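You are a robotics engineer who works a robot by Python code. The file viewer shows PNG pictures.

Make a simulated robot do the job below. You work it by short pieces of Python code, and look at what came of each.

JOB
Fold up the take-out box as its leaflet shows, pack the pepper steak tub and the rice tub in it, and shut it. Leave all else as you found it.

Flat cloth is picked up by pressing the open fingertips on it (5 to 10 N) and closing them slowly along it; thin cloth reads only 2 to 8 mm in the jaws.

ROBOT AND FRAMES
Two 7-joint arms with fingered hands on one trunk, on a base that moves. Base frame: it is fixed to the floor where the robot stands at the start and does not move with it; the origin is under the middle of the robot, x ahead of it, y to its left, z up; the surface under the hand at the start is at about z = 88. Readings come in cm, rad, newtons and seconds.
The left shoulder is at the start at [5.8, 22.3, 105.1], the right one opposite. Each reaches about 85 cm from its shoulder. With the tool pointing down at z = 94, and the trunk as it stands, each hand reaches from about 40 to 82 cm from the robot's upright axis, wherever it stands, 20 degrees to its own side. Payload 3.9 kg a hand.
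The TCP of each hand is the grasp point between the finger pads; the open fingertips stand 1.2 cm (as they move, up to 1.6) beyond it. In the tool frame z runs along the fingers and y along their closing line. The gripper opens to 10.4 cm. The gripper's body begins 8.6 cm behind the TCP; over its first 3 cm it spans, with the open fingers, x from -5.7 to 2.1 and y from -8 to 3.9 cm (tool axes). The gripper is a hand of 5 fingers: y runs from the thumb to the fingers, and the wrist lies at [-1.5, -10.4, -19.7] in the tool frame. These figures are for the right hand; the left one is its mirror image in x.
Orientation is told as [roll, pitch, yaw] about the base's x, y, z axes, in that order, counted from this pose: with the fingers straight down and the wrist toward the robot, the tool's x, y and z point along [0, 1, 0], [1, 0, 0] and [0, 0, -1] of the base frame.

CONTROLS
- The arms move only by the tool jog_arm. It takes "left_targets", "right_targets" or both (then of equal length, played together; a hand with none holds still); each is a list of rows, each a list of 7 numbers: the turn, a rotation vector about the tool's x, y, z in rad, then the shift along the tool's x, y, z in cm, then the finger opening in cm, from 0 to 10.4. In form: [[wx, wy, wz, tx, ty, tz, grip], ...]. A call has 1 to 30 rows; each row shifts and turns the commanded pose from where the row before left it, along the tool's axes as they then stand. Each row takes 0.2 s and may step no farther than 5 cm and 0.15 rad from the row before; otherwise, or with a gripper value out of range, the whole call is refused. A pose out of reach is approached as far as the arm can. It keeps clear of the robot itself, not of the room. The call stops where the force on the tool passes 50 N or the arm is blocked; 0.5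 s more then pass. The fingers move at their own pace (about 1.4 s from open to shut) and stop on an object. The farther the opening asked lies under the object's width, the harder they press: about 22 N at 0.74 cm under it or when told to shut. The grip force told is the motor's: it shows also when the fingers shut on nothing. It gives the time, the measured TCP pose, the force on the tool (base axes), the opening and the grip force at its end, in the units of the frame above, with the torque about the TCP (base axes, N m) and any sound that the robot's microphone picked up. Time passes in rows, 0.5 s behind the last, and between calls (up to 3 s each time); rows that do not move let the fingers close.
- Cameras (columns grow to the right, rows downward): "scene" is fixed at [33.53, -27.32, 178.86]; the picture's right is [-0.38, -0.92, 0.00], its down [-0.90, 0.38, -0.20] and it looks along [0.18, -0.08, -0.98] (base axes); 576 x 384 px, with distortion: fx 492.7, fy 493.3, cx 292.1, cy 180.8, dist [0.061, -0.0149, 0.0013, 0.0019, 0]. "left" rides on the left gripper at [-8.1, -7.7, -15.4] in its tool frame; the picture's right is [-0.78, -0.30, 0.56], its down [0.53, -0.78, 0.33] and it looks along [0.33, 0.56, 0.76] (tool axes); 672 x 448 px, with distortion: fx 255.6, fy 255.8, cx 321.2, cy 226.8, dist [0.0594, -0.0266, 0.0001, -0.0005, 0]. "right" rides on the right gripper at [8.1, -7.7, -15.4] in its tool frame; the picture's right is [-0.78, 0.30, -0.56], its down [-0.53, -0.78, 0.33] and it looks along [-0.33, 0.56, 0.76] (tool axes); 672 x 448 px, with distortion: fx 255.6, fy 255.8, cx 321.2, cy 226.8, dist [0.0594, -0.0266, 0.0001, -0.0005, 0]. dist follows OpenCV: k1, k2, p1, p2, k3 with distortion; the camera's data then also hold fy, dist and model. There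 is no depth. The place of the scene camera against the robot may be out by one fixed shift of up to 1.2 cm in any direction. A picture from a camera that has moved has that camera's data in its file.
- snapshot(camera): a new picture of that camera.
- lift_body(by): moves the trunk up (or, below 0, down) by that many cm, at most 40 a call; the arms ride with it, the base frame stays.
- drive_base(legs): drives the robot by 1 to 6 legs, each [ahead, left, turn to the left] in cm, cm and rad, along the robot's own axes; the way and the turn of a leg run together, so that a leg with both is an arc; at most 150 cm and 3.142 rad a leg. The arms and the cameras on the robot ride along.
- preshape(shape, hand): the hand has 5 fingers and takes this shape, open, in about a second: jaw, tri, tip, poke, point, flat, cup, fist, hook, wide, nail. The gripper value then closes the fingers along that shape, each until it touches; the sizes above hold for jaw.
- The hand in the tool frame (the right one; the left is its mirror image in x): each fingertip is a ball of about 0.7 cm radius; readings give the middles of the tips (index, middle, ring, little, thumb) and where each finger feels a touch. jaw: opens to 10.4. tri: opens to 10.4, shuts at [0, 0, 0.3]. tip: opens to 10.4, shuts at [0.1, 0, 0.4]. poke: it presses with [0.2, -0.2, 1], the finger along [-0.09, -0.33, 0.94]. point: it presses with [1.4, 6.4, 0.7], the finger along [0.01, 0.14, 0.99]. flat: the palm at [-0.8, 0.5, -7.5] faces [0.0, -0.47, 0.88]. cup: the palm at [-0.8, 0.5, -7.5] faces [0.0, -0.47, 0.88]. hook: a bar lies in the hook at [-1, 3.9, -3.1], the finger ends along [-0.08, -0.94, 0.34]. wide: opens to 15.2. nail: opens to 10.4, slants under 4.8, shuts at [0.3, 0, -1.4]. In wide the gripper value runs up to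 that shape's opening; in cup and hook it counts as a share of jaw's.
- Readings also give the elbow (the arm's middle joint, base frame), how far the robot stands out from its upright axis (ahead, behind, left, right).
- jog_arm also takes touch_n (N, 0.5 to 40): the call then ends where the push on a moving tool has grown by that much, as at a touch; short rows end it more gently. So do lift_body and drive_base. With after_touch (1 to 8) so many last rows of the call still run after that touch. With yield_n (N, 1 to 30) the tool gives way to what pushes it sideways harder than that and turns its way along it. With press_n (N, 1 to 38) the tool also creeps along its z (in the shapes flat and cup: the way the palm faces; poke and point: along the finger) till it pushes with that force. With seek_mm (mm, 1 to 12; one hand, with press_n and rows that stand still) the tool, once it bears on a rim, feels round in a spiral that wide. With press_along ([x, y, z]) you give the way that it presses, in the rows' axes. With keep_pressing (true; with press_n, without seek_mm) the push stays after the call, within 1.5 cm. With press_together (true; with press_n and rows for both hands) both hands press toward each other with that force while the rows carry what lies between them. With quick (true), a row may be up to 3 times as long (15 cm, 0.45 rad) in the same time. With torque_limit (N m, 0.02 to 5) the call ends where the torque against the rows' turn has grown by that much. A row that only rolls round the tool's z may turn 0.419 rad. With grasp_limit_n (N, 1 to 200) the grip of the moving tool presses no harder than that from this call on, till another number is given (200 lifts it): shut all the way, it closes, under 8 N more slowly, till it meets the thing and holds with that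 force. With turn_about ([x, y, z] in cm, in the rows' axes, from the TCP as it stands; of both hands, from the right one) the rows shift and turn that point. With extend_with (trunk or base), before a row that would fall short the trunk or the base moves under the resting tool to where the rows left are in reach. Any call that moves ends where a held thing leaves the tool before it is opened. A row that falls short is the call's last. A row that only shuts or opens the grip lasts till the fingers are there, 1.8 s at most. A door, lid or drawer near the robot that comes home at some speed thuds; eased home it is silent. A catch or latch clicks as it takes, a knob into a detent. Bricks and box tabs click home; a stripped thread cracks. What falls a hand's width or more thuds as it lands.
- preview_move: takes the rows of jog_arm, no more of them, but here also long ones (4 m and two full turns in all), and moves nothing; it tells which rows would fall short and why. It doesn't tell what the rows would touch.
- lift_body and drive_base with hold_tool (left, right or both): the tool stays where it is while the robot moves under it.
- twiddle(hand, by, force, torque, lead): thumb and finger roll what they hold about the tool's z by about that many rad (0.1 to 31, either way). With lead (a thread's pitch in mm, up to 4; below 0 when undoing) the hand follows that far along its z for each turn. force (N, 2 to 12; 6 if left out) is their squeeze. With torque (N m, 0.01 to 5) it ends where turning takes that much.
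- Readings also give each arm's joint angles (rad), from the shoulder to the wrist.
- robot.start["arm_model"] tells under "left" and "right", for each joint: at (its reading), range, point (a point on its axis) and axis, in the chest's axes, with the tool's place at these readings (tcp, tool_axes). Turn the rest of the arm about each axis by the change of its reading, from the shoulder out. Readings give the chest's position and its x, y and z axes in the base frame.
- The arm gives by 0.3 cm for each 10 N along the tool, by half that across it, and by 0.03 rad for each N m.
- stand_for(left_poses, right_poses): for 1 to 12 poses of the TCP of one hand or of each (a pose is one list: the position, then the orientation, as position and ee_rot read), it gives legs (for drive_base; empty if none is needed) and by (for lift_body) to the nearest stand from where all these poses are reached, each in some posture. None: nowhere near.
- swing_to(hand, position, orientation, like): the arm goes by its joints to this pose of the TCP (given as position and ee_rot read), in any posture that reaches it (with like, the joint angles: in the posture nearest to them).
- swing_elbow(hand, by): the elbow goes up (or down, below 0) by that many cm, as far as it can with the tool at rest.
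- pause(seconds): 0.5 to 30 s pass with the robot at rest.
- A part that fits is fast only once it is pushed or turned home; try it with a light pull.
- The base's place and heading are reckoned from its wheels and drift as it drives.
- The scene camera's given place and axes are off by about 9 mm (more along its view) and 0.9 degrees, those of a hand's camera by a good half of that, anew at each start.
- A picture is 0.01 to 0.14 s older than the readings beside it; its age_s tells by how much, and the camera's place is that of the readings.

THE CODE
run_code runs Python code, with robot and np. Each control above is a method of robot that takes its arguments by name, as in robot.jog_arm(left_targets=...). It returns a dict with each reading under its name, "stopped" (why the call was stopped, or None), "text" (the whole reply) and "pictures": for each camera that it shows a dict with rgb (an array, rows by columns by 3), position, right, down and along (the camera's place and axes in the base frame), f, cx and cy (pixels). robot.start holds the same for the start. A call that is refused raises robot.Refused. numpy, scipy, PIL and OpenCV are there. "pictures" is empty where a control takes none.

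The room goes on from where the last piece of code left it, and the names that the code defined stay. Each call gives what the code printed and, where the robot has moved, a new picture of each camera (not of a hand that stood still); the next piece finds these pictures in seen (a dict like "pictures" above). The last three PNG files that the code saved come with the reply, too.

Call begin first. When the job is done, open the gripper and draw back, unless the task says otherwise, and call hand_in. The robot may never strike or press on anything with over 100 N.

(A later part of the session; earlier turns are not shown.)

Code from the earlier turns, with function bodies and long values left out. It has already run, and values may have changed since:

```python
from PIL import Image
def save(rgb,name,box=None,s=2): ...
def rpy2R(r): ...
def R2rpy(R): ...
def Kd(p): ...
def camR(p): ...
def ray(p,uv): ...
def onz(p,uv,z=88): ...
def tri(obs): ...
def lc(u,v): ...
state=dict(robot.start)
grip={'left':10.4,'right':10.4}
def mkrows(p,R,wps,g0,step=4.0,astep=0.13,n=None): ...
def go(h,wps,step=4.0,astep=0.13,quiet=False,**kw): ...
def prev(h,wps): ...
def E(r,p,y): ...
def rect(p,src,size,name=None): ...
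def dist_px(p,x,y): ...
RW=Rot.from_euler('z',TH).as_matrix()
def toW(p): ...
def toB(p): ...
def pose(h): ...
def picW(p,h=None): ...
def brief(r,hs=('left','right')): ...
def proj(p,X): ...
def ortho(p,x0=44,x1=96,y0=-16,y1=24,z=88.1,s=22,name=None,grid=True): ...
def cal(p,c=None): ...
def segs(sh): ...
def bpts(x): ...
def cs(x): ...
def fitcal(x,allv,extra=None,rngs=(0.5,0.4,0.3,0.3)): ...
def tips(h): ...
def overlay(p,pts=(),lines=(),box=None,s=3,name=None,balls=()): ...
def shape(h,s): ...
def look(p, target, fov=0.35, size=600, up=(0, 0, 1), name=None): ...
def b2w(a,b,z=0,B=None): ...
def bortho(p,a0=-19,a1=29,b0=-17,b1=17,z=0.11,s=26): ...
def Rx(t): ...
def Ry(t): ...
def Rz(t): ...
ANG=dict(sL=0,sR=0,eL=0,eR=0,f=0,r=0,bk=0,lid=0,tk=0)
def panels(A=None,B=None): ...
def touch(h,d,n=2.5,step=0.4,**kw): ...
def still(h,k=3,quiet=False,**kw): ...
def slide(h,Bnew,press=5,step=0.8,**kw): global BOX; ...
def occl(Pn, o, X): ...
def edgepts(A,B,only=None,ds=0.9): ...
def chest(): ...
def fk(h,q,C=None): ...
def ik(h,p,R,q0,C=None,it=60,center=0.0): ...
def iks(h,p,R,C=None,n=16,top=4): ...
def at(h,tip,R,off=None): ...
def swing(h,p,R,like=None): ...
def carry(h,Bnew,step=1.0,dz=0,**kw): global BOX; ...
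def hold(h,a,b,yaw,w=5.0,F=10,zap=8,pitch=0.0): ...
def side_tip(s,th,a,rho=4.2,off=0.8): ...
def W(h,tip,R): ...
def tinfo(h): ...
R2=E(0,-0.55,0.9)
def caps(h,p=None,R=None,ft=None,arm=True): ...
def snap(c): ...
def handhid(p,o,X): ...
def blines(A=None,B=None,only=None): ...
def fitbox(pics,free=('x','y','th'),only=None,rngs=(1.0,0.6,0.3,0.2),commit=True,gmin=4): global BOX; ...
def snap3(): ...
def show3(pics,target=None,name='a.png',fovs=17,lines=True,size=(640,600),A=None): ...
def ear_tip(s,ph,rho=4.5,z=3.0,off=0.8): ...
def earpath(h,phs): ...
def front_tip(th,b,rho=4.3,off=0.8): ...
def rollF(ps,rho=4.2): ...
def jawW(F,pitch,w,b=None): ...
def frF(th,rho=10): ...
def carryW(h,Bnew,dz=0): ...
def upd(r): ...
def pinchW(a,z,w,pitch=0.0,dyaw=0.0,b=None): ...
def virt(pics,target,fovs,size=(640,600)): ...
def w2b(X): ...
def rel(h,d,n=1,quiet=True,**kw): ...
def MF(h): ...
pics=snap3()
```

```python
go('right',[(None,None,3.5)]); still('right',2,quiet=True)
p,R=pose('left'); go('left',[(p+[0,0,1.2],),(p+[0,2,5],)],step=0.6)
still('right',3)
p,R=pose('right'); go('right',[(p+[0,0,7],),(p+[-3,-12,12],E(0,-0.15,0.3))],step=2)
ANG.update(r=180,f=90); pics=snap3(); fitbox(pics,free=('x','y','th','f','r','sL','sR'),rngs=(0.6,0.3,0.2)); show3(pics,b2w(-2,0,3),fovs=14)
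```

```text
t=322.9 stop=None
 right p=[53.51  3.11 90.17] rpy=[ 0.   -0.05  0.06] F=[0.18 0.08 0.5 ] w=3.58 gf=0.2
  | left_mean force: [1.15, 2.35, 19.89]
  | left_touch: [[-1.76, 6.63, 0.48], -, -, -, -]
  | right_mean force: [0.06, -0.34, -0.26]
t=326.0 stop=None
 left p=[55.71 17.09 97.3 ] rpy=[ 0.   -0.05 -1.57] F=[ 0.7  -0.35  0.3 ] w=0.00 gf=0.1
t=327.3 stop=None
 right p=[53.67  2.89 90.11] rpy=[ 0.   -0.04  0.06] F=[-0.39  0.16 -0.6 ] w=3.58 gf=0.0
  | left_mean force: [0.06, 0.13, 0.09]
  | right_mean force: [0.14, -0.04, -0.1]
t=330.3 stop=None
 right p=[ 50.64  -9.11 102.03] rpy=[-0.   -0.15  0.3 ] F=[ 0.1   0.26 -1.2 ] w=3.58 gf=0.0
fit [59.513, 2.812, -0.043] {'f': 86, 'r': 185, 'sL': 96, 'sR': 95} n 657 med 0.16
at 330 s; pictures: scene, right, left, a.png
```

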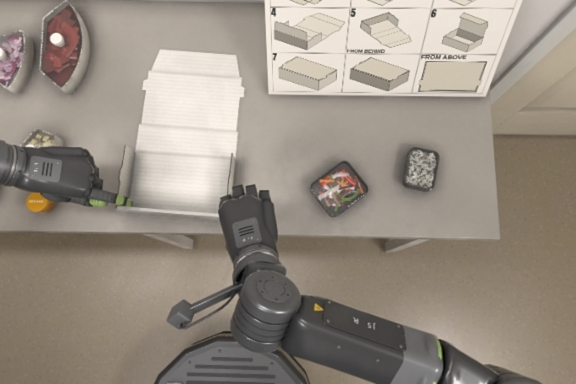

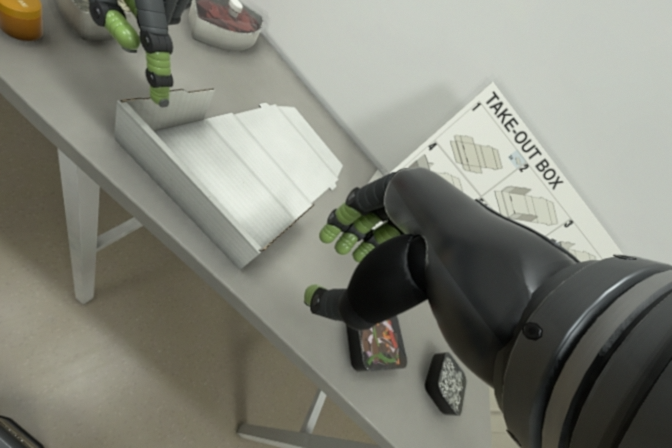

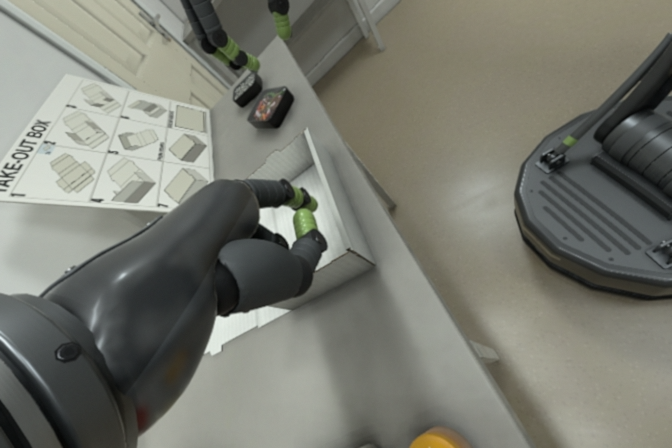

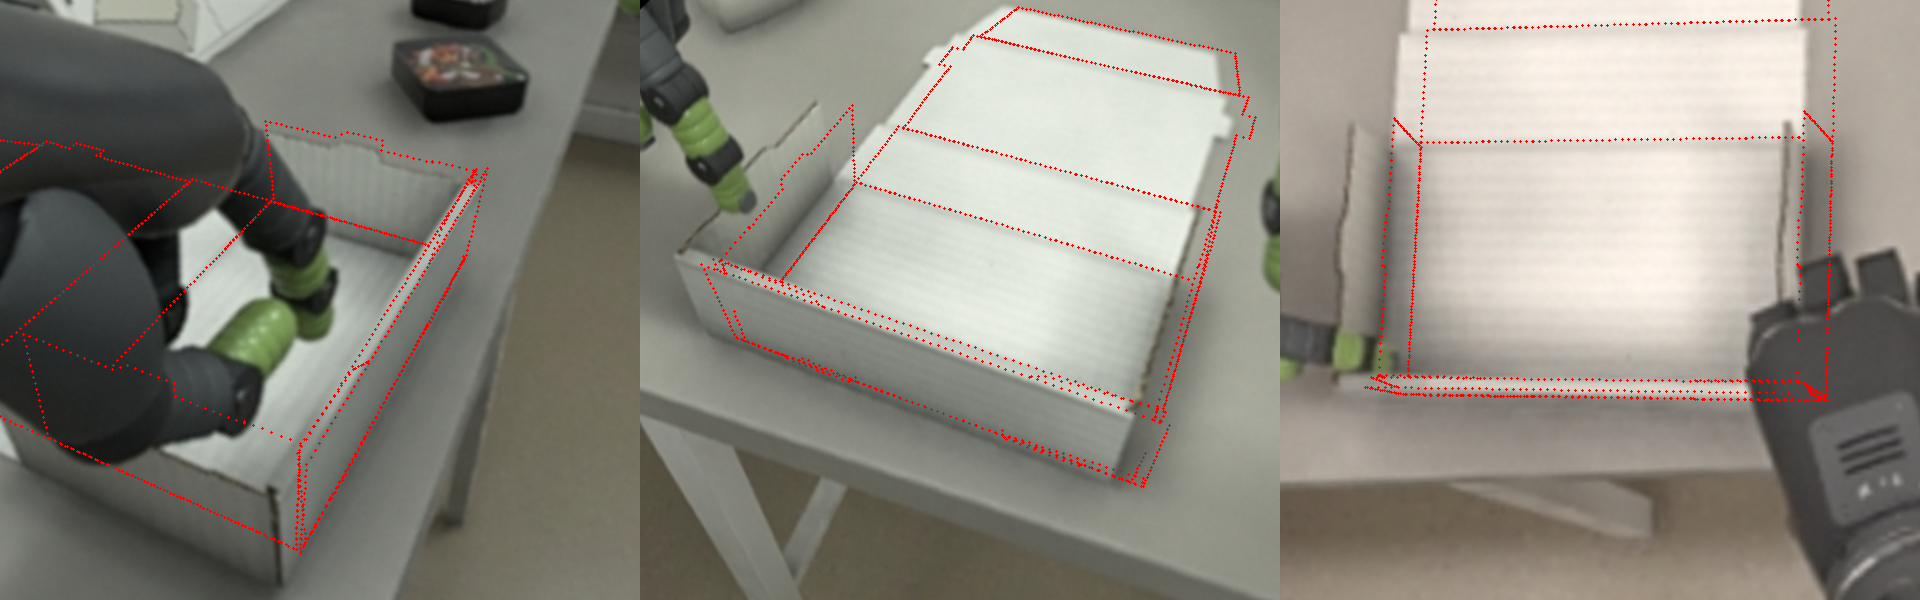

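```python
p,R=pose('left'); go('left',[(p+[0,0,5],),([48,26,108],E(0,-0.2,-0.7))],step=2.5,quiet=True)
go('right',[([56,-32,106],E(0,-0.1,0.2))],quiet=True); pa=snap('right')
go('right',[([60,-44,104],E(0,-0.2,0.0))],quiet=True); pb=snap('right')
go('right',[([50,-18,108],E(0,0,-0.4))],quiet=True); pc=snap('right')
BOX=np.array([59.5,4.2,-0.04]); ANG.update(f=89,r=182,sL=89,sR=89); pics=snap3(); fitbox(pics,rngs=(1,0.6,0.3,0.2)); fitbox(pics,free=('x','y','th','f','sL','sR'),rngs=(0.3,0.2))
Image.fromarray(np.hstack([ortho(cal(v),50,82,-50,-8,91.3,22) for v in (pa,pics[2])])).save('a.png')
Image.fromarray(np.hstack([ortho(cal(v),50,82,-50,-8,91.3,22) for v in (pb,pc)])).save('b.png')
```

```text
fit [59.312, 4.235, -0.052] {} n 950 med 0.42
fit [59.467, 4.242, -0.052] {'f': 86, 'sL': 90, 'sR': 89} n 966 med 0.3
at 339 s; pictures: scene, right, left, a.png, b.png
```

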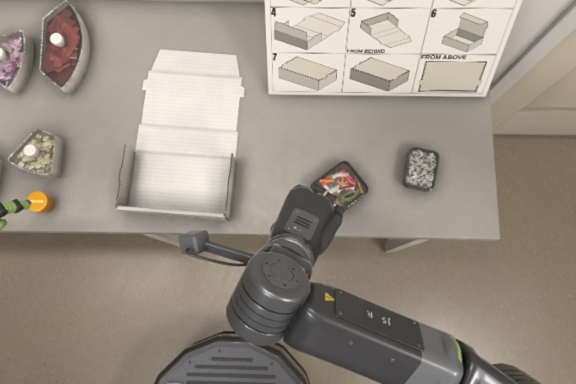

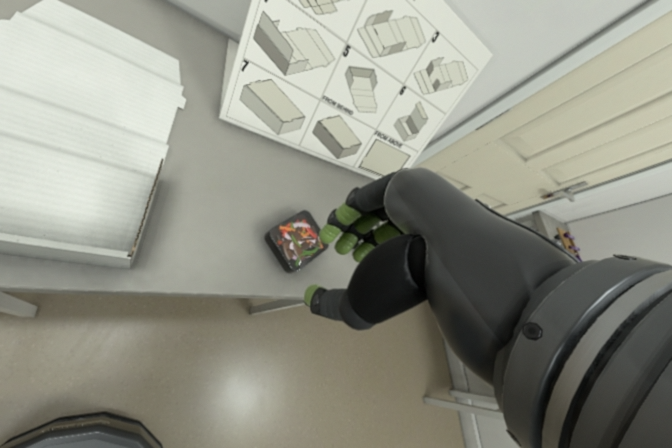

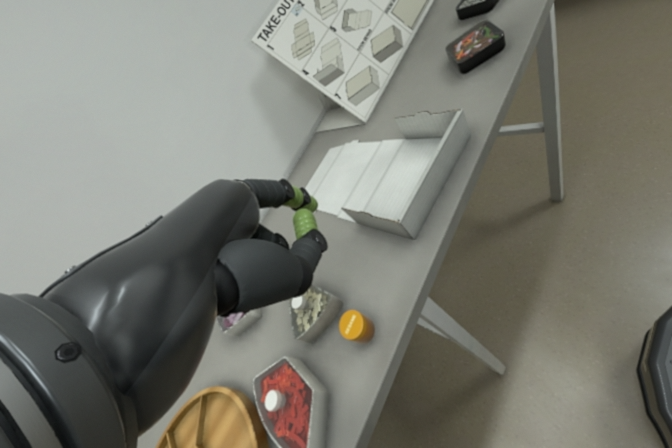

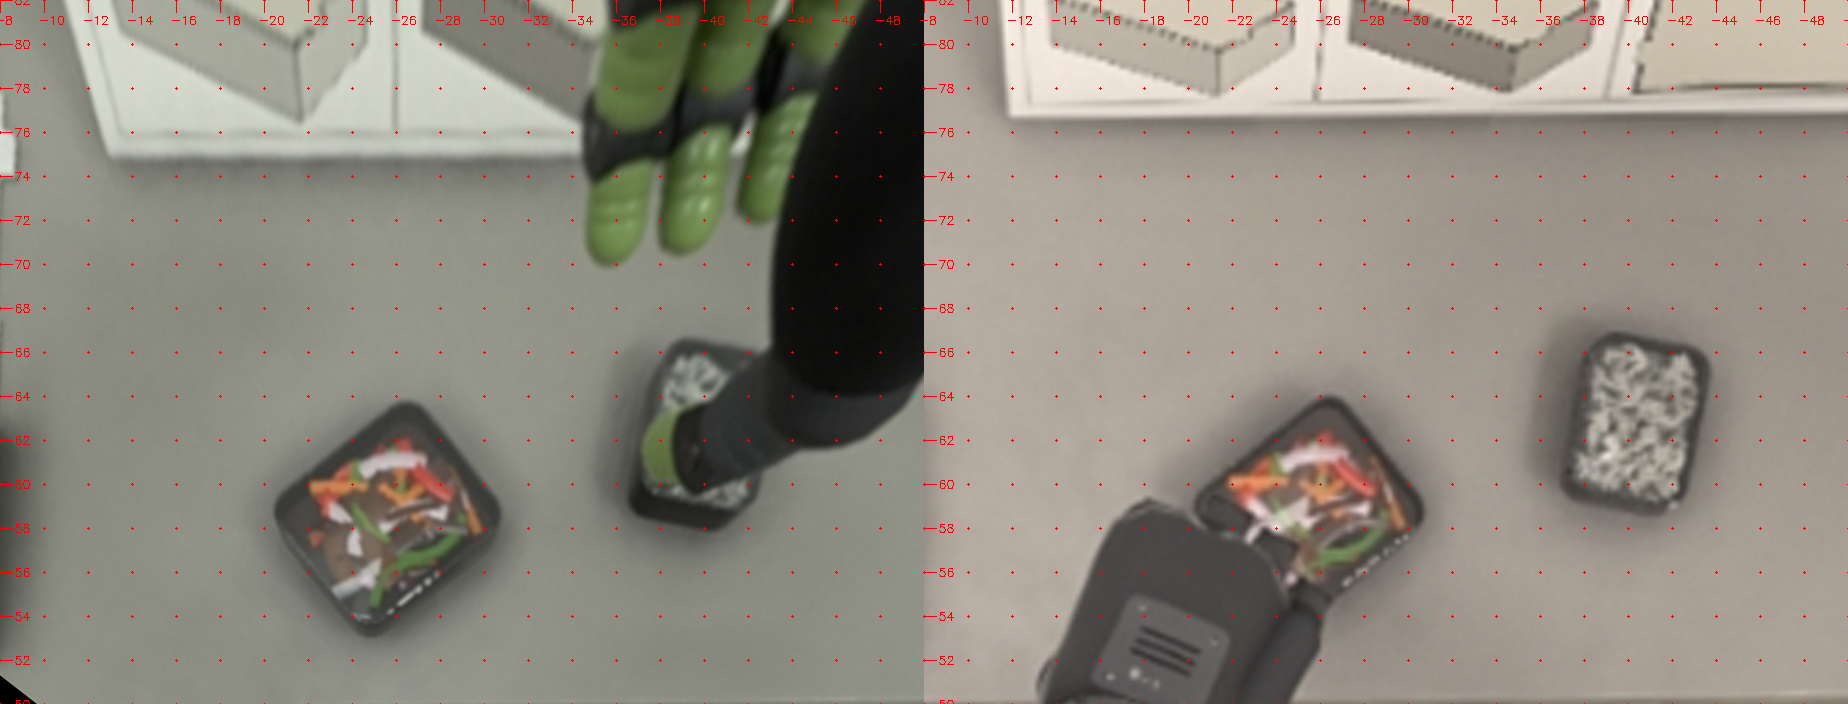

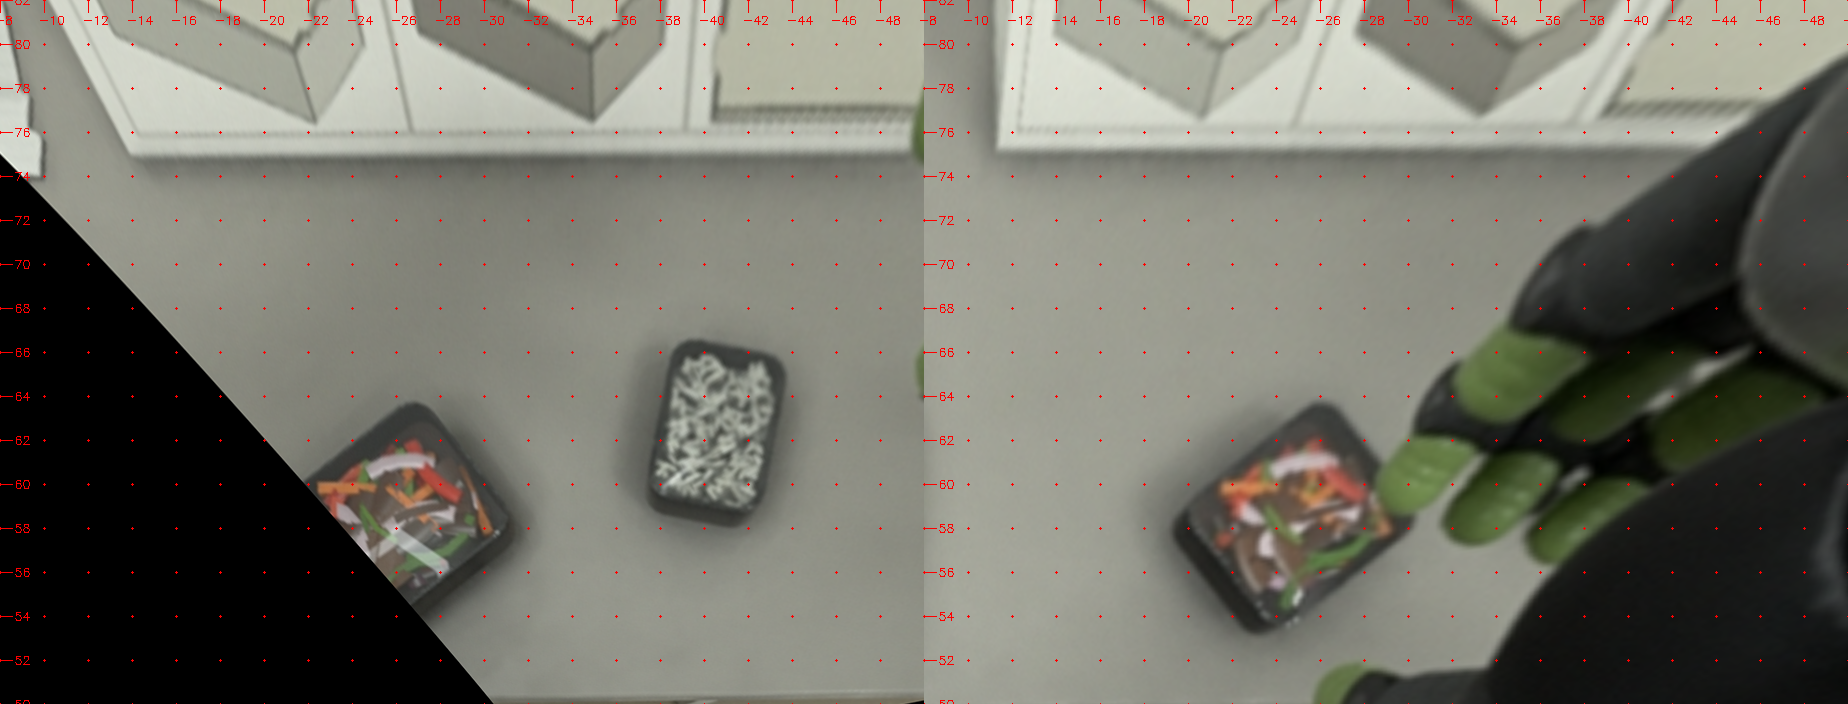

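```python
h='right'
def gripside(B,z,w=None): return (b2w(0,-9.63,z,B),E(0,0,B[2]+1.57))+(() if w is None else (w,))
Bs=[np.array([56.5,10,BOX[2]])]+[np.array([56.5,10,t]) for t in np.linspace(-0.2,-np.pi/2,7)]+[np.array([55.6,10.3,-np.pi/2])]
go(h,[([56,-8,103],E(0,0,0.6)),gripside(BOX,12,4.0)],step=3); print(state['right_joint angles'],toW(state['right_elbow']))
prev(h,[gripside(BOX,3.2)]+[gripside(B,3.3) for B in Bs]);
```

```text
t=344.0 stop=None
 right p=[ 58.67  -5.47 100.14] rpy=[ 0.   -0.    1.52] F=[-0.14 -0.17  0.4 ] w=4.05 gf=0.0
[1.47, 0.337, -1.208, 0.972, 1.803, -1.37, -0.939] [ 33.44 -31.07 114.38]
every row is in reach
right fingertips at the last pose, as now bent (base frame): [[51.4, -3.4, 90.9], [50.7, -4.9, 90.9], [50.1, -6.5, 91.3], [49.6, -7.8, 92.5], [46.1, -1.7, 90.9]]
at 344 s; pictures: scene, right
```

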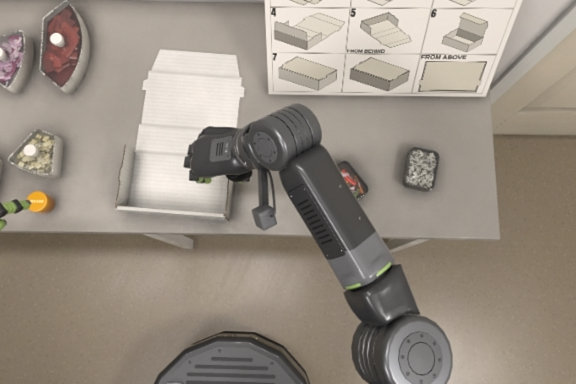

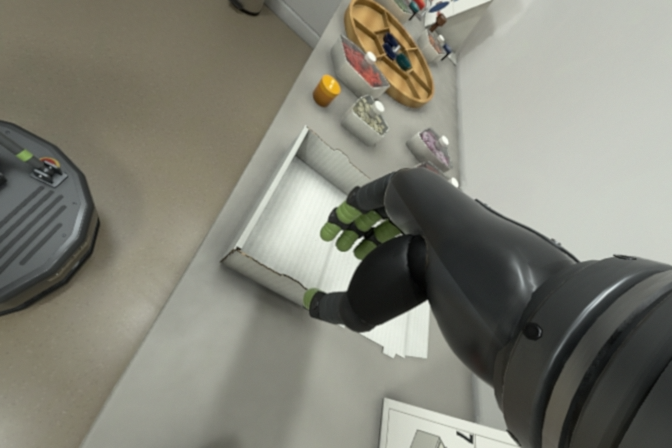

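```python
go('left',[([45,36,108],E(0,-0.2,-0.8))],quiet=True)
r=go(h,[gripside(BOX,7)],step=2,quiet=True); r=go(h,[gripside(BOX,3.4)],step=0.6,touch_n=4)
go(h,[(None,None,1.5)],quiet=True); go(h,[(None,None,0.0)],grasp_limit_n=10); still(h,3)
pics=snap3(); fitbox(pics,rngs=(1.2,0.6,0.3,0.2))
carry(h,[56.8,10,-0.1],step=0.8,dz=0.05,touch_n=6)
pics=snap3(); fitbox(pics,rngs=(1.2,0.6,0.3,0.2)); show3(pics,b2w(3,0,2),fovs=24)
```

```text
t=348.3 stop=None
 right p=[59.1  -5.26 91.42] rpy=[-0.    0.    1.52] F=[-0.68 -0.19  0.3 ] w=4.05 gf=0.1
t=351.0 stop=None
 right p=[59.09 -5.28 91.41] rpy=[-0.    0.    1.52] F=[-0.46  0.56  0.5 ] w=0.00 gf=9.7
  | left_mean force: [-0.04, -0.02, 0.07]
  | right_mean force: [0.11, 0.03, 0.03]
  | right_touch: [[0.75, 0.03, 0.39], [-1.08, -0.13, 0.38], [-2.71, -0.28, 0.04], -, [-0.01, -0.19, 0.34]]
t=351.8 stop=None
 right p=[59.09 -5.27 91.42] rpy=[-0.    0.    1.52] F=[-0.26  0.1   0.6 ] w=0.00 gf=10.1
  | left_mean force: [-0.12, -0.37, 0.08]
  | right_mean force: [-0.02, 0.14, 0.2]
  | right_touch: [[0.56, 0.05, 0.36], [-1.05, -0.11, 0.32], [-2.72, -0.23, -0.04], -, [0.03, -0.19, 0.32]]
fit [60.36, 4.195, -0.14] {} n 888 med 0.38
t=354.9 stop=None
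 right p=[55.87  0.47 91.42] rpy=[ 0.   -0.    1.56] F=[ 0.21 -0.24 -0.1 ] w=0.00 gf=10.4
  | right_touch: [[0.63, 0.12, 0.41], [-1.13, -0.14, 0.34], [-2.7, -0.27, -0.01], -, [-0.07, -0.25, 0.33]]
fit [56.962, 9.956, -0.12] {} n 895 med 0.36
at 355 s; pictures: scene, right, left, a.png
```

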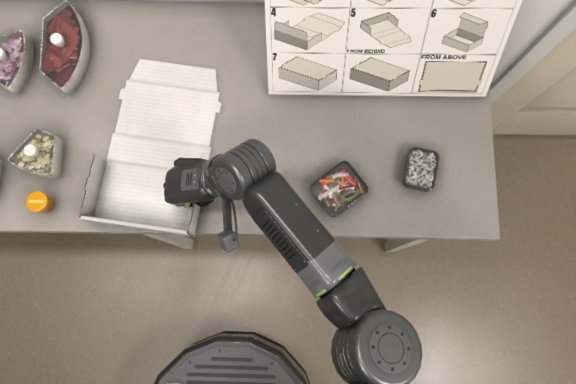

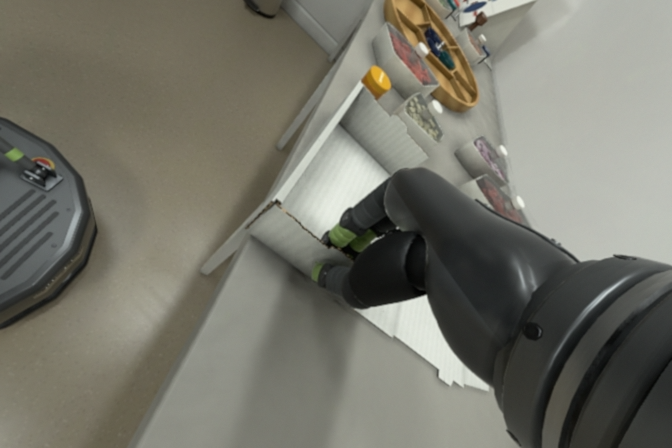

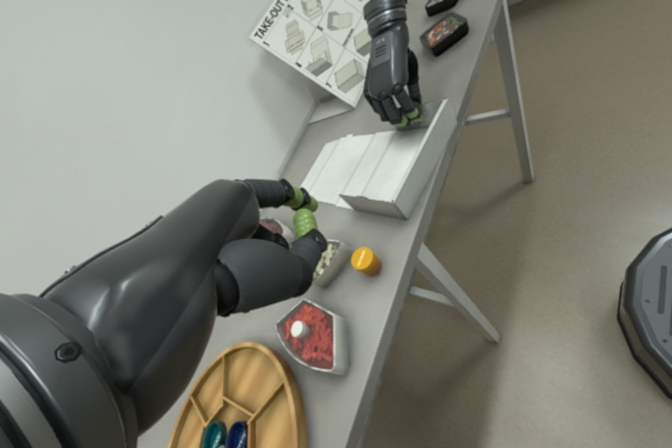

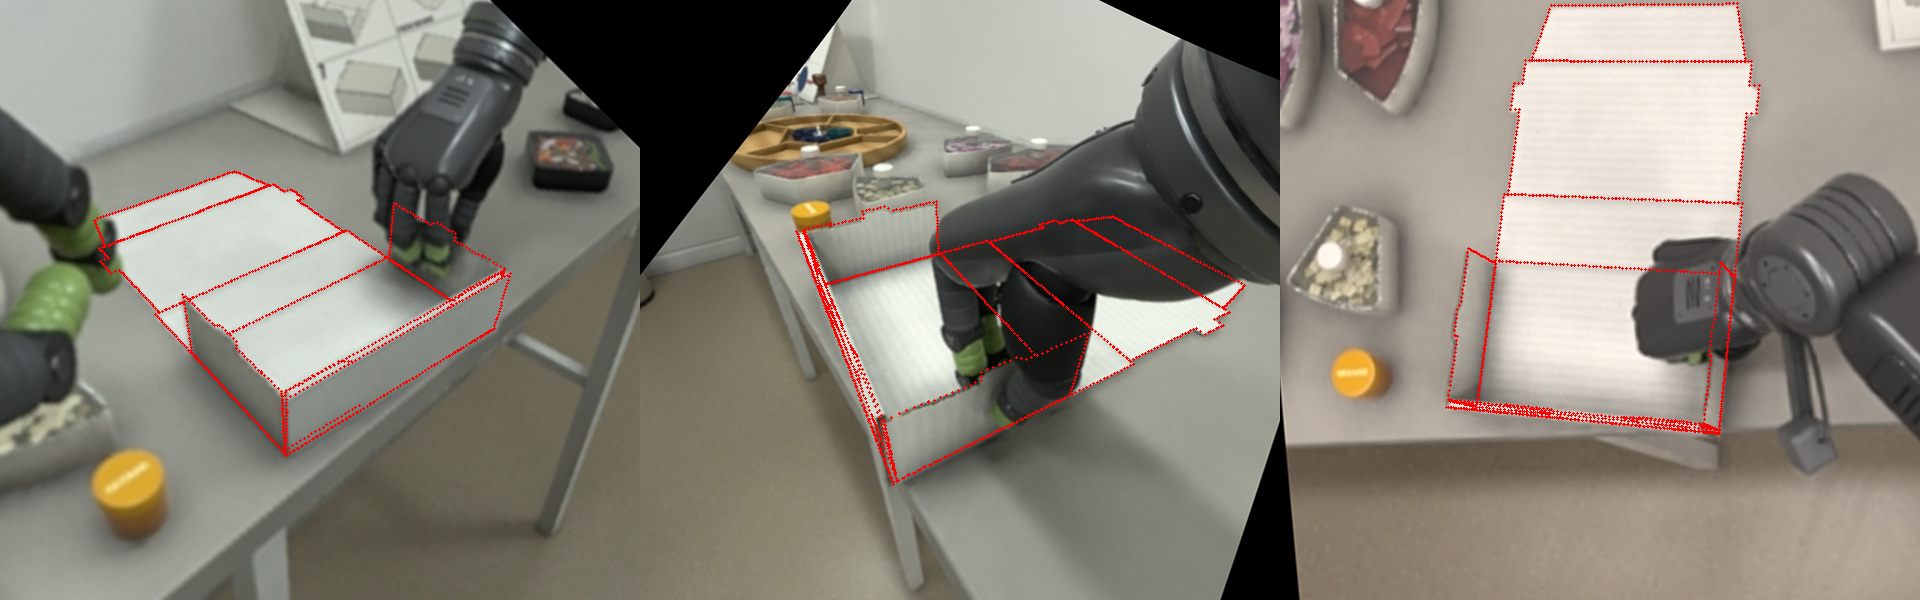

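```python
def turn(h,Bend,n):
    global BOX
    B0=BOX.copy(); wps=[carryW(h,B0+(np.array(Bend)-B0)*t) for t in np.linspace(0,1,n+1)[1:]]
    r=go(h,wps,step=1,astep=0.04,touch_n=6); BOX=np.array(Bend,float); return r
for Bn in([56.2,10.8,-0.55],[56.0,10.8,-1.05]):
    r=turn(h,Bn,4); pics=snap3(); fitbox(pics,rngs=(1.2,0.6,0.3,0.2))
    if r['stopped']: break
show3(pics,b2w(3,0,2),fovs=24)
```

```text
t=357.8 stop=None
 right p=[51.25  2.53 91.47] rpy=[ 0.   -0.01  1.13] F=[-0.58 -0.68 -0.6 ] w=0.00 gf=9.4
  | right_touch: [[0.61, -0.02, 0.38], [-0.98, -0.12, 0.28], [-2.68, -0.3, 0.02], -, [-0.07, -0.19, 0.29]]
fit [56.018, 10.795, -0.536] {} n 902 med 0.39
t=361.5 stop=None
 right p=[47.89  6.03 91.58] rpy=[-0.   -0.    0.61] F=[ 0.39 -0.16  0.2 ] w=0.00 gf=9.9
  | right_touch: [[0.6, 0.03, 0.4], [-1.0, -0.14, 0.31], [-2.67, -0.27, -0.01], -, [-0.04, -0.14, 0.32]]
fit [55.981, 10.746, -1.053] {} n 783 med 0.38
at 362 s; pictures: scene, right, a.png
```

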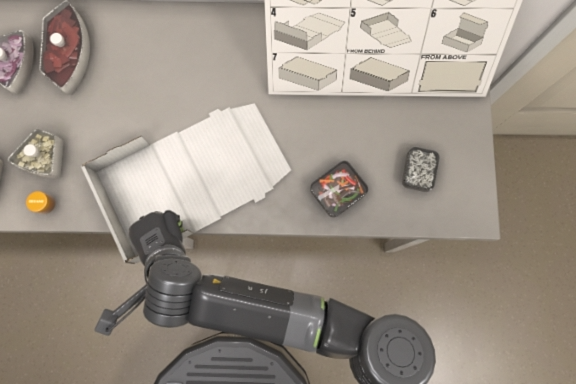

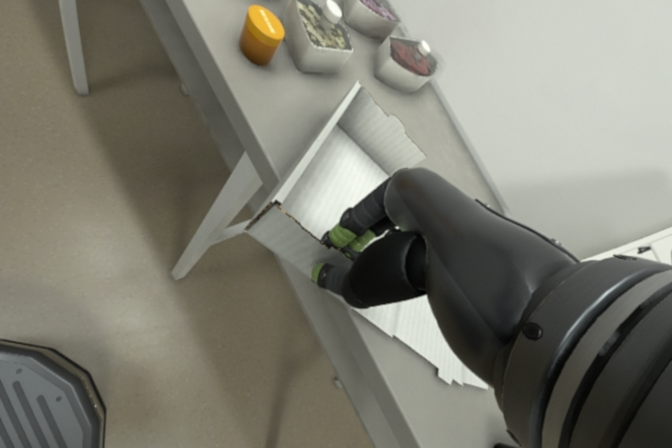

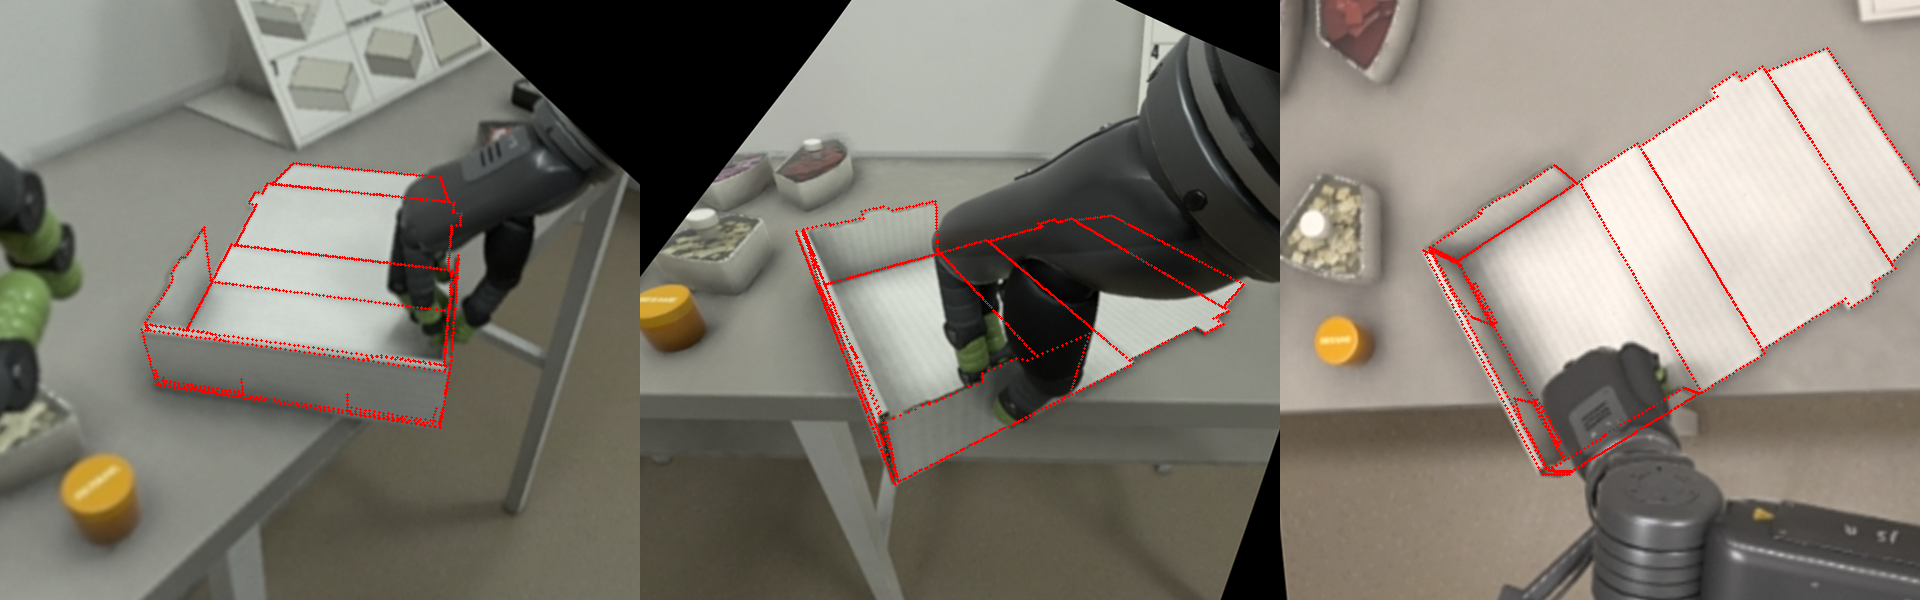

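```python
r=turn(h,[55.4,10.8,-np.pi/2],4); pics=snap3(); fitbox(pics,rngs=(1.2,0.6,0.3,0.2))
go(h,[(None,None,3.5)],quiet=True); still(h,2,quiet=True)
p,R=pose(h); go(h,[(p+[0,0,7],),([42,-12,102],E(0,-0.4,0.5))],step=2.5)
pics=snap3(); fitbox(pics,free=('x','y','th','f','sL','sR'),rngs=(0.6,0.3,0.2)); show3(pics,b2w(8,0,2),fovs=24); print(state['right_joint angles'])
```

```text
t=365.1 stop=None
 right p=[45.87 10.61 91.5 ] rpy=[-0.   -0.    0.09] F=[-0.47  0.34  0.2 ] w=0.00 gf=10.1
  | right_touch: [[0.55, 0.0, 0.46], [-1.08, -0.07, 0.2], [-2.73, -0.22, 0.0], -, [0.0, -0.25, 0.31]]
fit [55.278, 10.59, -1.575] {} n 715 med 0.47
t=370.9 stop=None
 right p=[ 41.99 -11.92 101.89] rpy=[ 0.  -0.4  0.5] F=[ 0.6   0.37 -0.5 ] w=3.22 gf=0.2
fit [55.241, 10.794, -1.572] {'f': 86, 'sL': 91, 'sR': 91} n 1100 med 0.33
[1.264, 1.098, -1.3, 2.445, 0.595, -0.997, 1.044]
at 371 s; pictures: scene, right, a.png
```

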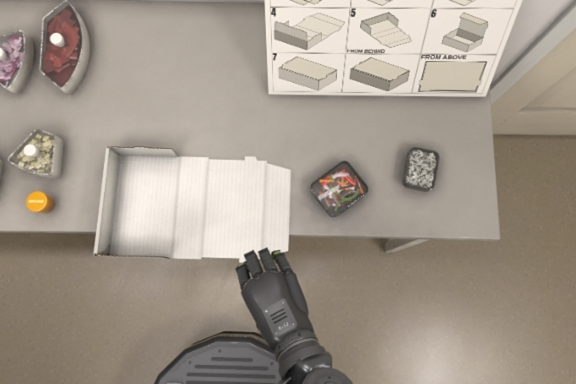

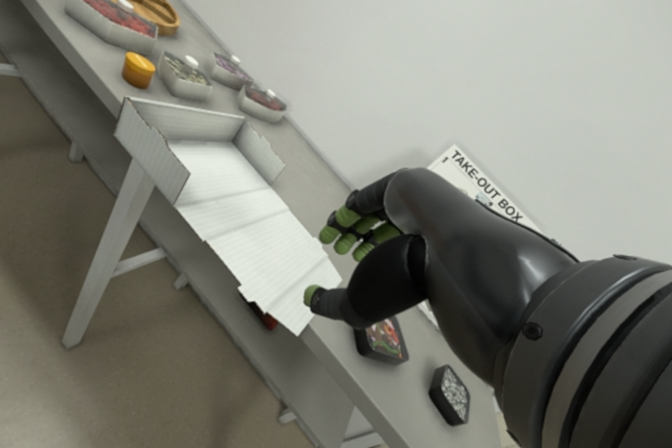

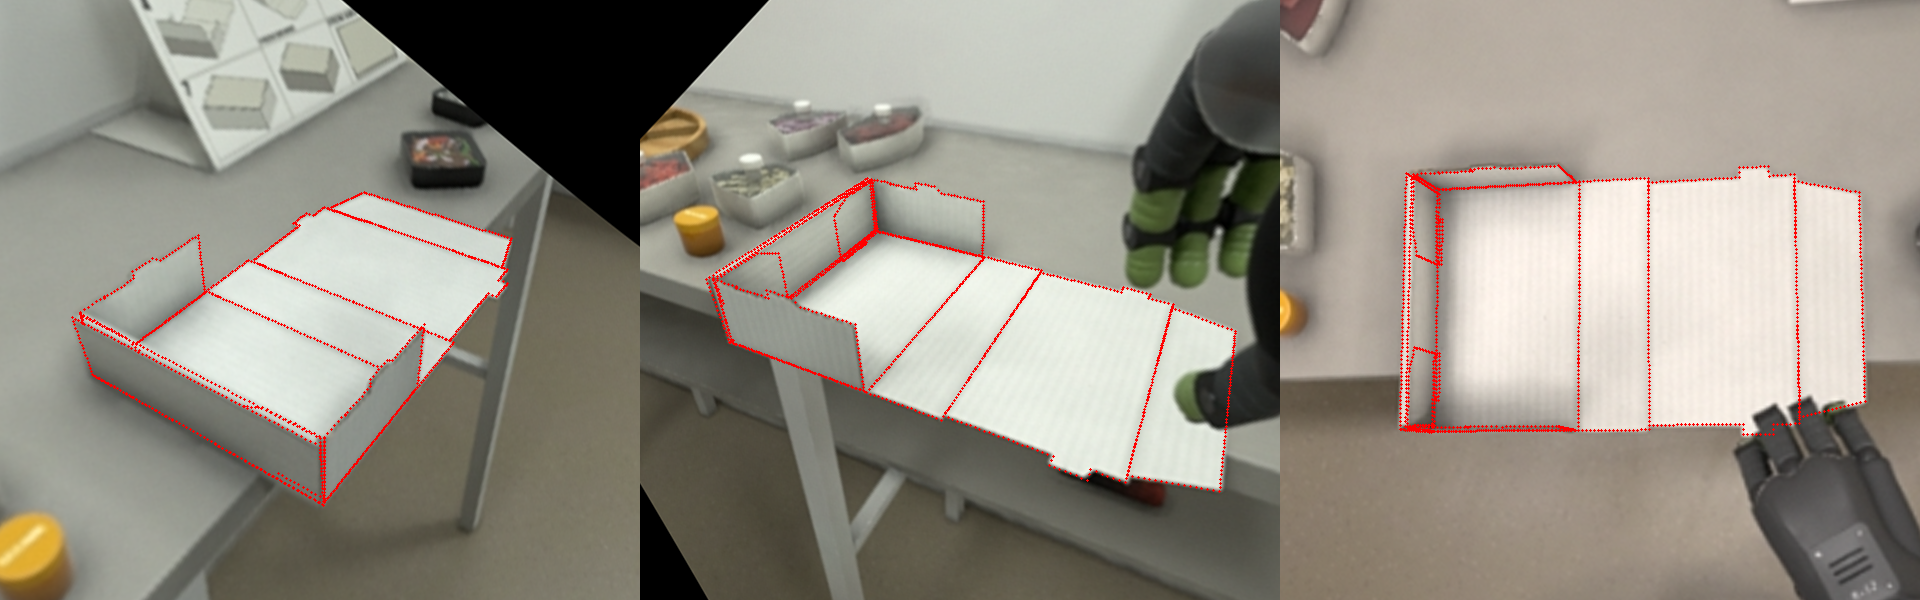

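```python
go('right',[([40,-26,98],E(0,-0.7,0.6))],quiet=True); shape('right','point'); shape('left','jaw')
RL=E(0,0,-0.55)
prev('left',[([52,10,104],RL),(b2w(15,-1,8),RL),(b2w(15,-1,1.2),RL)])
go('left',[([52,10,104],RL,3.0)],quiet=True)
hold('left',15,-1,-0.55-BOX[2],w=3.0,F=13); print(state['left_joint angles'])
def tuck_tip(th,b=-6.8,rho=3.7,off=0.8):
    t=np.radians(th); return b2w(22.5+rho*np.cos(t)+off*np.sin(t),b,0.08+rho*np.sin(t)-off*np.cos(t))
h='right'; R1=E(0,-1.05,0.55)
w1=[W(h,b2w(31,-12,3),E(0,-0.9,0.55)),W(h,b2w(30,-11,-3),R1)]; w2=[W(h,b2w(26.2,-6.9,-2.8),R1)]
w3=[W(h,tuck_tip(th,b),E(0,pi,ya)) for th,b,pi,ya in[(0,-6.9,-1.05,.55),(15,-6.9,-1.05,.55),(30,-6.9,-1.05,.55),(45,-6.9,-.95,.6),(60,-6.9,-.8,.7),(75,-6.6,-.65,.8),(90,-6.3,-.55,.9)]]
w4=[W(h,tuck_tip(th,-6.3),R2) for th in(100,110,120)]
prev(h,w1+w2+w3+w4);
```

```text
every row is in reach
left fingertips at the last pose, as now bent (base frame): [[53.3, -24.4, 88.7], [54.5, -23.2, 88.6], [55.5, -21.8, 88.8], [56.7, -20.5, 90.4], [47.2, -14.9, 88.7]]
t=384.9 stop=None
 left p=[54.45 -4.05 89.49] rpy=[-0.   -0.01 -0.55] F=[ 0.7   1.39 13.5 ] w=2.84 gf=0.1
  | left_mean force: [0.7, 0.94, 11.31]
  | left_still pressing with: 13
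  | left_touch: [[-0.95, 2.22, 1.27], -, -, -, [-0.35, -2.54, 1.24]]
  | right_mean force: [0.1, 0.0, 0.09]
[1.035, 0.201, -1.051, 1.484, 0.651, -1.274, 0.503]
right hand would fall short: row 11, 12 (row 11: joint 3, 7 at its end (1 is at the shoulder); short by 0.4 cm and 0.052 rad; another posture of the arm reaches the last pose; with extend_with the robot looks for a place from which the rows are in reach)
right fingertips at the last pose, as now bent (base frame): [[43.2, -23.1, 91.6], [36.4, -29.4, 92.8], [36.7, -31.0, 93.1], [37.0, -32.2, 93.5], [39.3, -24.8, 92.2]]
at 385 s; pictures: scene, right, left
```

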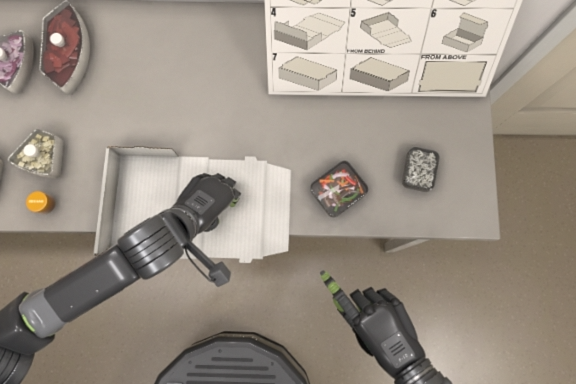

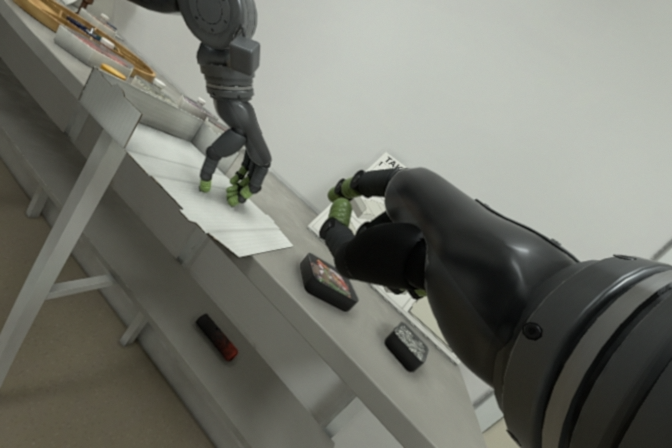

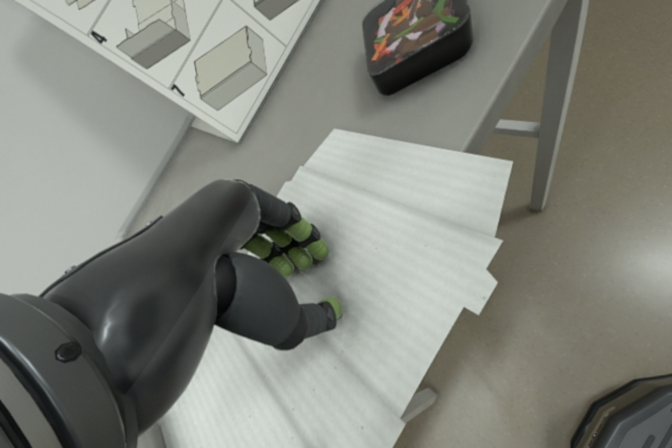

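```python
print(state['right_joint angles'],toW(state['right_elbow']))
r=upd(robot.swing_elbow(hand='right',by=-12)); brief(r,('right',)); print(state['right_joint angles'],toW(state['right_elbow']))
prev(h,w1+w2+w3+w4);
```

```text
[1.051, 1.665, -1.536, 2.281, -1.492, -0.209, 2.775] [  1.21 -54.58 119.2 ]
t=387.3 stop=None
 right p=[ 39.79 -26.19  97.85] rpy=[ 0.01 -0.7   0.6 ] F=[ 0.44 -1.01 -0.3 ] w=0.00 gf=0.0
  | left_still pressing with: 13
  | left_touch: [[-0.99, 2.3, 1.21], -, -, -, [-0.46, -2.45, 1.24]]
  | right hand out of reach, approached as far as the arm can: row 1
[2.147, 1.747, -2.538, 2.279, -1.389, -0.044, 2.608] [ -1.08 -54.53 114.48]
right hand would fall short: row 11, 12 (row 11: joint 3, 7 at its end (1 is at the shoulder); short by 0.4 cm and 0.052 rad; another posture of the arm reaches the last pose; with extend_with the robot looks for a place from which the rows are in reach)
right fingertips at the last pose, as now bent (base frame): [[43.2, -23.0, 91.6], [36.5, -29.4, 92.8], [36.7, -30.9, 93.1], [37.0, -32.1, 93.5], [39.4, -24.8, 92.2]]
at 387 s; pictures: scene
```

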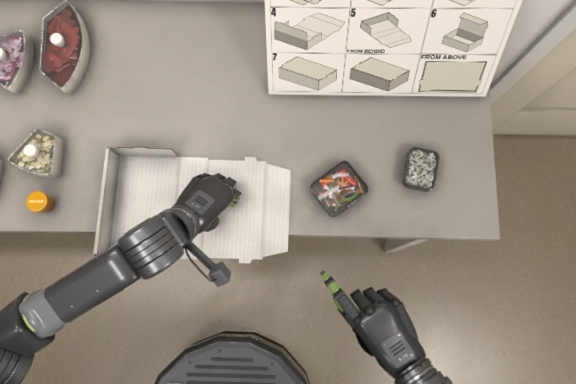

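```python
go('right',[([44,-32,106],E(0,-0.5,0.5))],step=2.5)
p=np.array([44,-32,104.]);R=E(0,-0.5,0.5)
S_=iks('right',p,R,n=30,top=8); print([(o[0].round(1).tolist(),round(float(o[1]),2),o[2].round().tolist()) for o in S_])
q,e,m,el=ik('right',p,R,[0.1,0.8,-0.1,2.1,1.2,-0.9,-0.1]);print(q,e,m,el)
swing('right',p,R,q)
prev(h,w1+w2+w3+w4);
```

```text
t=389.5 stop=None
 right p=[ 44.04 -31.92 106.23] rpy=[-0.01 -0.5   0.5 ] F=[ 0.13 -0.05  0.  ] w=0.00 gf=0.1
  | left_still pressing with: 13
  | left_touch: [[-0.99, 2.13, 1.17], -, -, -, [-0.45, -2.8, 1.22]]
[([0.1, 0.9, 0.4, 2.1, 1.3, -1.1, -0.2], 0.36, [4.0, -48.0, 99.0]), ([-0.2, 1.2, 0.4, 2.1, 1.4, -0.8, -0.1], 0.36, [1.0, -53.0, 107.0]), ([0.1, 1.9, -0.4, 2.1, 1.0, 0.0, 0.7], 0.36, [3.0, -53.0, 129.0]), ([0.1, 1.9, -0.4, 2.1, 0.1, 0.0, 1.5], 0.36, [3.0, -53.0, 129.0]), ([0.1, 1.9, -0.4, 2.1, -0.2, 0.0, 1.9], 0.36, [3.0, -53.0, 128.0]), ([0.4, 1.8, -0.6, 2.2, 1.7, -0.2, -0.1], 0.36, [2.0, -54.0, 124.0]), ([0.1, 1.9, -0.4, 2.2, -2.2, -0.0, -2.3], 0.36, [3.0, -53.0, 129.0]), ([2.2, -0.1, 2.2, 2.1, -1.0, -1.7, -2.5], 0.27, [30.0, -19.0, 136.0])]
[-0.04  1.06  0.35  2.15  1.38 -0.91 -0.13] 0.02616510520060366 0.36317017043579813 [  2.5  -50.71 102.96]
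t=393.0 stop=None
 right p=[ 44.04 -32.06 103.94] rpy=[-0.01 -0.5   0.5 ] F=[-0.26 -0.66 -0.3 ] w=0.00 gf=0.0
  | left_still pressing with: 13
  | left_touch: [[-1.04, 2.28, 1.24], -, -, -, [-0.44, -2.67, 1.16]]
  q [-0.33, 1.316, 0.445, 2.161, 1.454, -0.618, -0.051] elbow [  1.35 -53.88 111.06]
every row is in reach
right fingertips at the last pose, as now bent (base frame): [[43.1, -23.0, 91.7], [36.3, -29.3, 92.9], [36.6, -30.9, 93.2], [36.9, -32.1, 93.6], [39.2, -24.7, 92.3]]
at 393 s; pictures: scene, right
```

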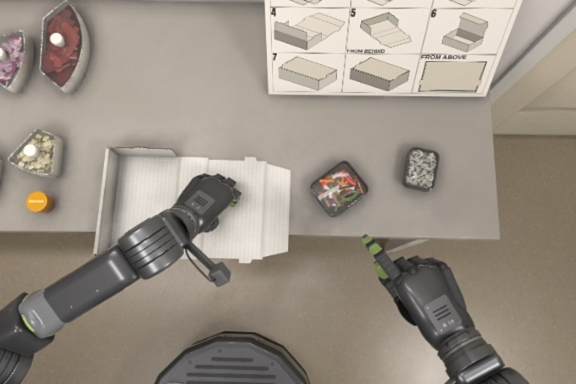

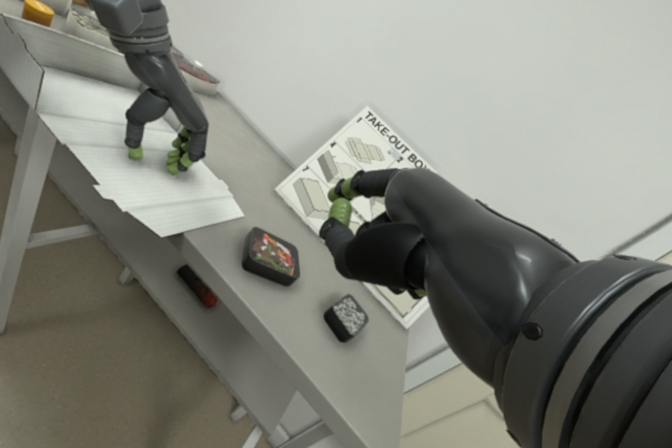

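```python
pics=snap3(); fitbox(pics,rngs=(0.5,0.3,0.2))
w1=[W(h,b2w(31,-12,3),E(0,-0.9,0.55)),W(h,b2w(30,-11,-3),R1)]; w2=[W(h,b2w(26.2,-6.9,-2.8),R1)]
w3=[W(h,tuck_tip(th,b),E(0,pi,ya)) for th,b,pi,ya in[(0,-6.9,-1.05,.55),(15,-6.9,-1.05,.55),(30,-6.9,-1.05,.55),(45,-6.9,-.95,.6),(60,-6.9,-.8,.7),(75,-6.6,-.65,.8),(90,-6.3,-.55,.9)]]
w4=[W(h,tuck_tip(th,-6.3),R2) for th in(100,110,122)]
go(h,w1,step=2.5,quiet=True); r=go(h,w2,step=1,touch_n=5,quiet=True); tinfo(h)
r=go(h,w3[:4],step=0.6,astep=0.06,touch_n=8); tinfo(h)
if not r['stopped'] and state.get('right_touch'):
    r=go(h,w3[4:]+w4,step=0.6,astep=0.06,touch_n=8); still(h,4); tinfo(h)
    go(h,[W(h,tuck_tip(th,-6.3),R2) for th in(100,80)]+[W(h,b2w(28,-9,5),R2)],step=0.8,quiet=True); ANG['tk']=90
pics=snap3(); fitbox(pics,free=('x','y','th','tk'),rngs=(0.7,0.4,0.2)); show3(pics,b2w(18,-2,2),fovs=15)
```

```text
fit [55.104, 10.886, -1.569] {} n 521 med 0.48
   idx [ 48.31 -15.3   85.14] touch None
t=401.6 stop=None
 right p=[ 46.02 -18.    84.85] rpy=[-0.   -0.95  0.6 ] F=[-0.23 -0.97 -2.5 ] w=9.61 gf=0.1
  | left_still pressing with: 13
  | left_touch: [-, -, -, -, [-0.46, -2.62, 1.23]]
  | right_touch: [[1.78, 6.81, -0.29], -, -, -, -]
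   idx [ 48.27 -14.91  89.92] touch [[1.78, 6.81, -0.29], None, None, None, None]
t=405.3 stop=None
 right p=[ 46.77 -15.36  88.34] rpy=[-0.   -0.56  0.9 ] F=[-0.27 -2.4  -0.2 ] w=0.00 gf=0.2
  | left_still pressing with: 13
  | left_touch: [[-0.94, 2.17, 1.13], -, -, -, [-0.37, -2.79, 1.2]]
  | right_touch: [[1.8, 6.72, 0.53], -, -, -, -]
t=406.3 stop=None
 right p=[ 46.76 -15.36  88.34] rpy=[-0.   -0.56  0.9 ] F=[ 0.07 -1.17  0.6 ] w=0.00 gf=0.2
  | left_mean force: [-0.19, -0.34, 13.4]
  | left_still pressing with: 13
  | left_touch: [[-0.97, 2.32, 1.1], -, -, -, [-0.42, -2.69, 1.19]]
  | right_mean force: [-0.45, -1.6, 0.2]
  | right_touch: [[1.9, 6.95, 0.52], -, -, -, -]
   idx [ 49.   -10.25  91.67] touch [[1.9, 6.95, 0.52], None, None, None, None]
fit [55.312, 10.87, -1.575] {'tk': 85} n 585 med 0.38
at 410 s; pictures: scene, right, a.png
```

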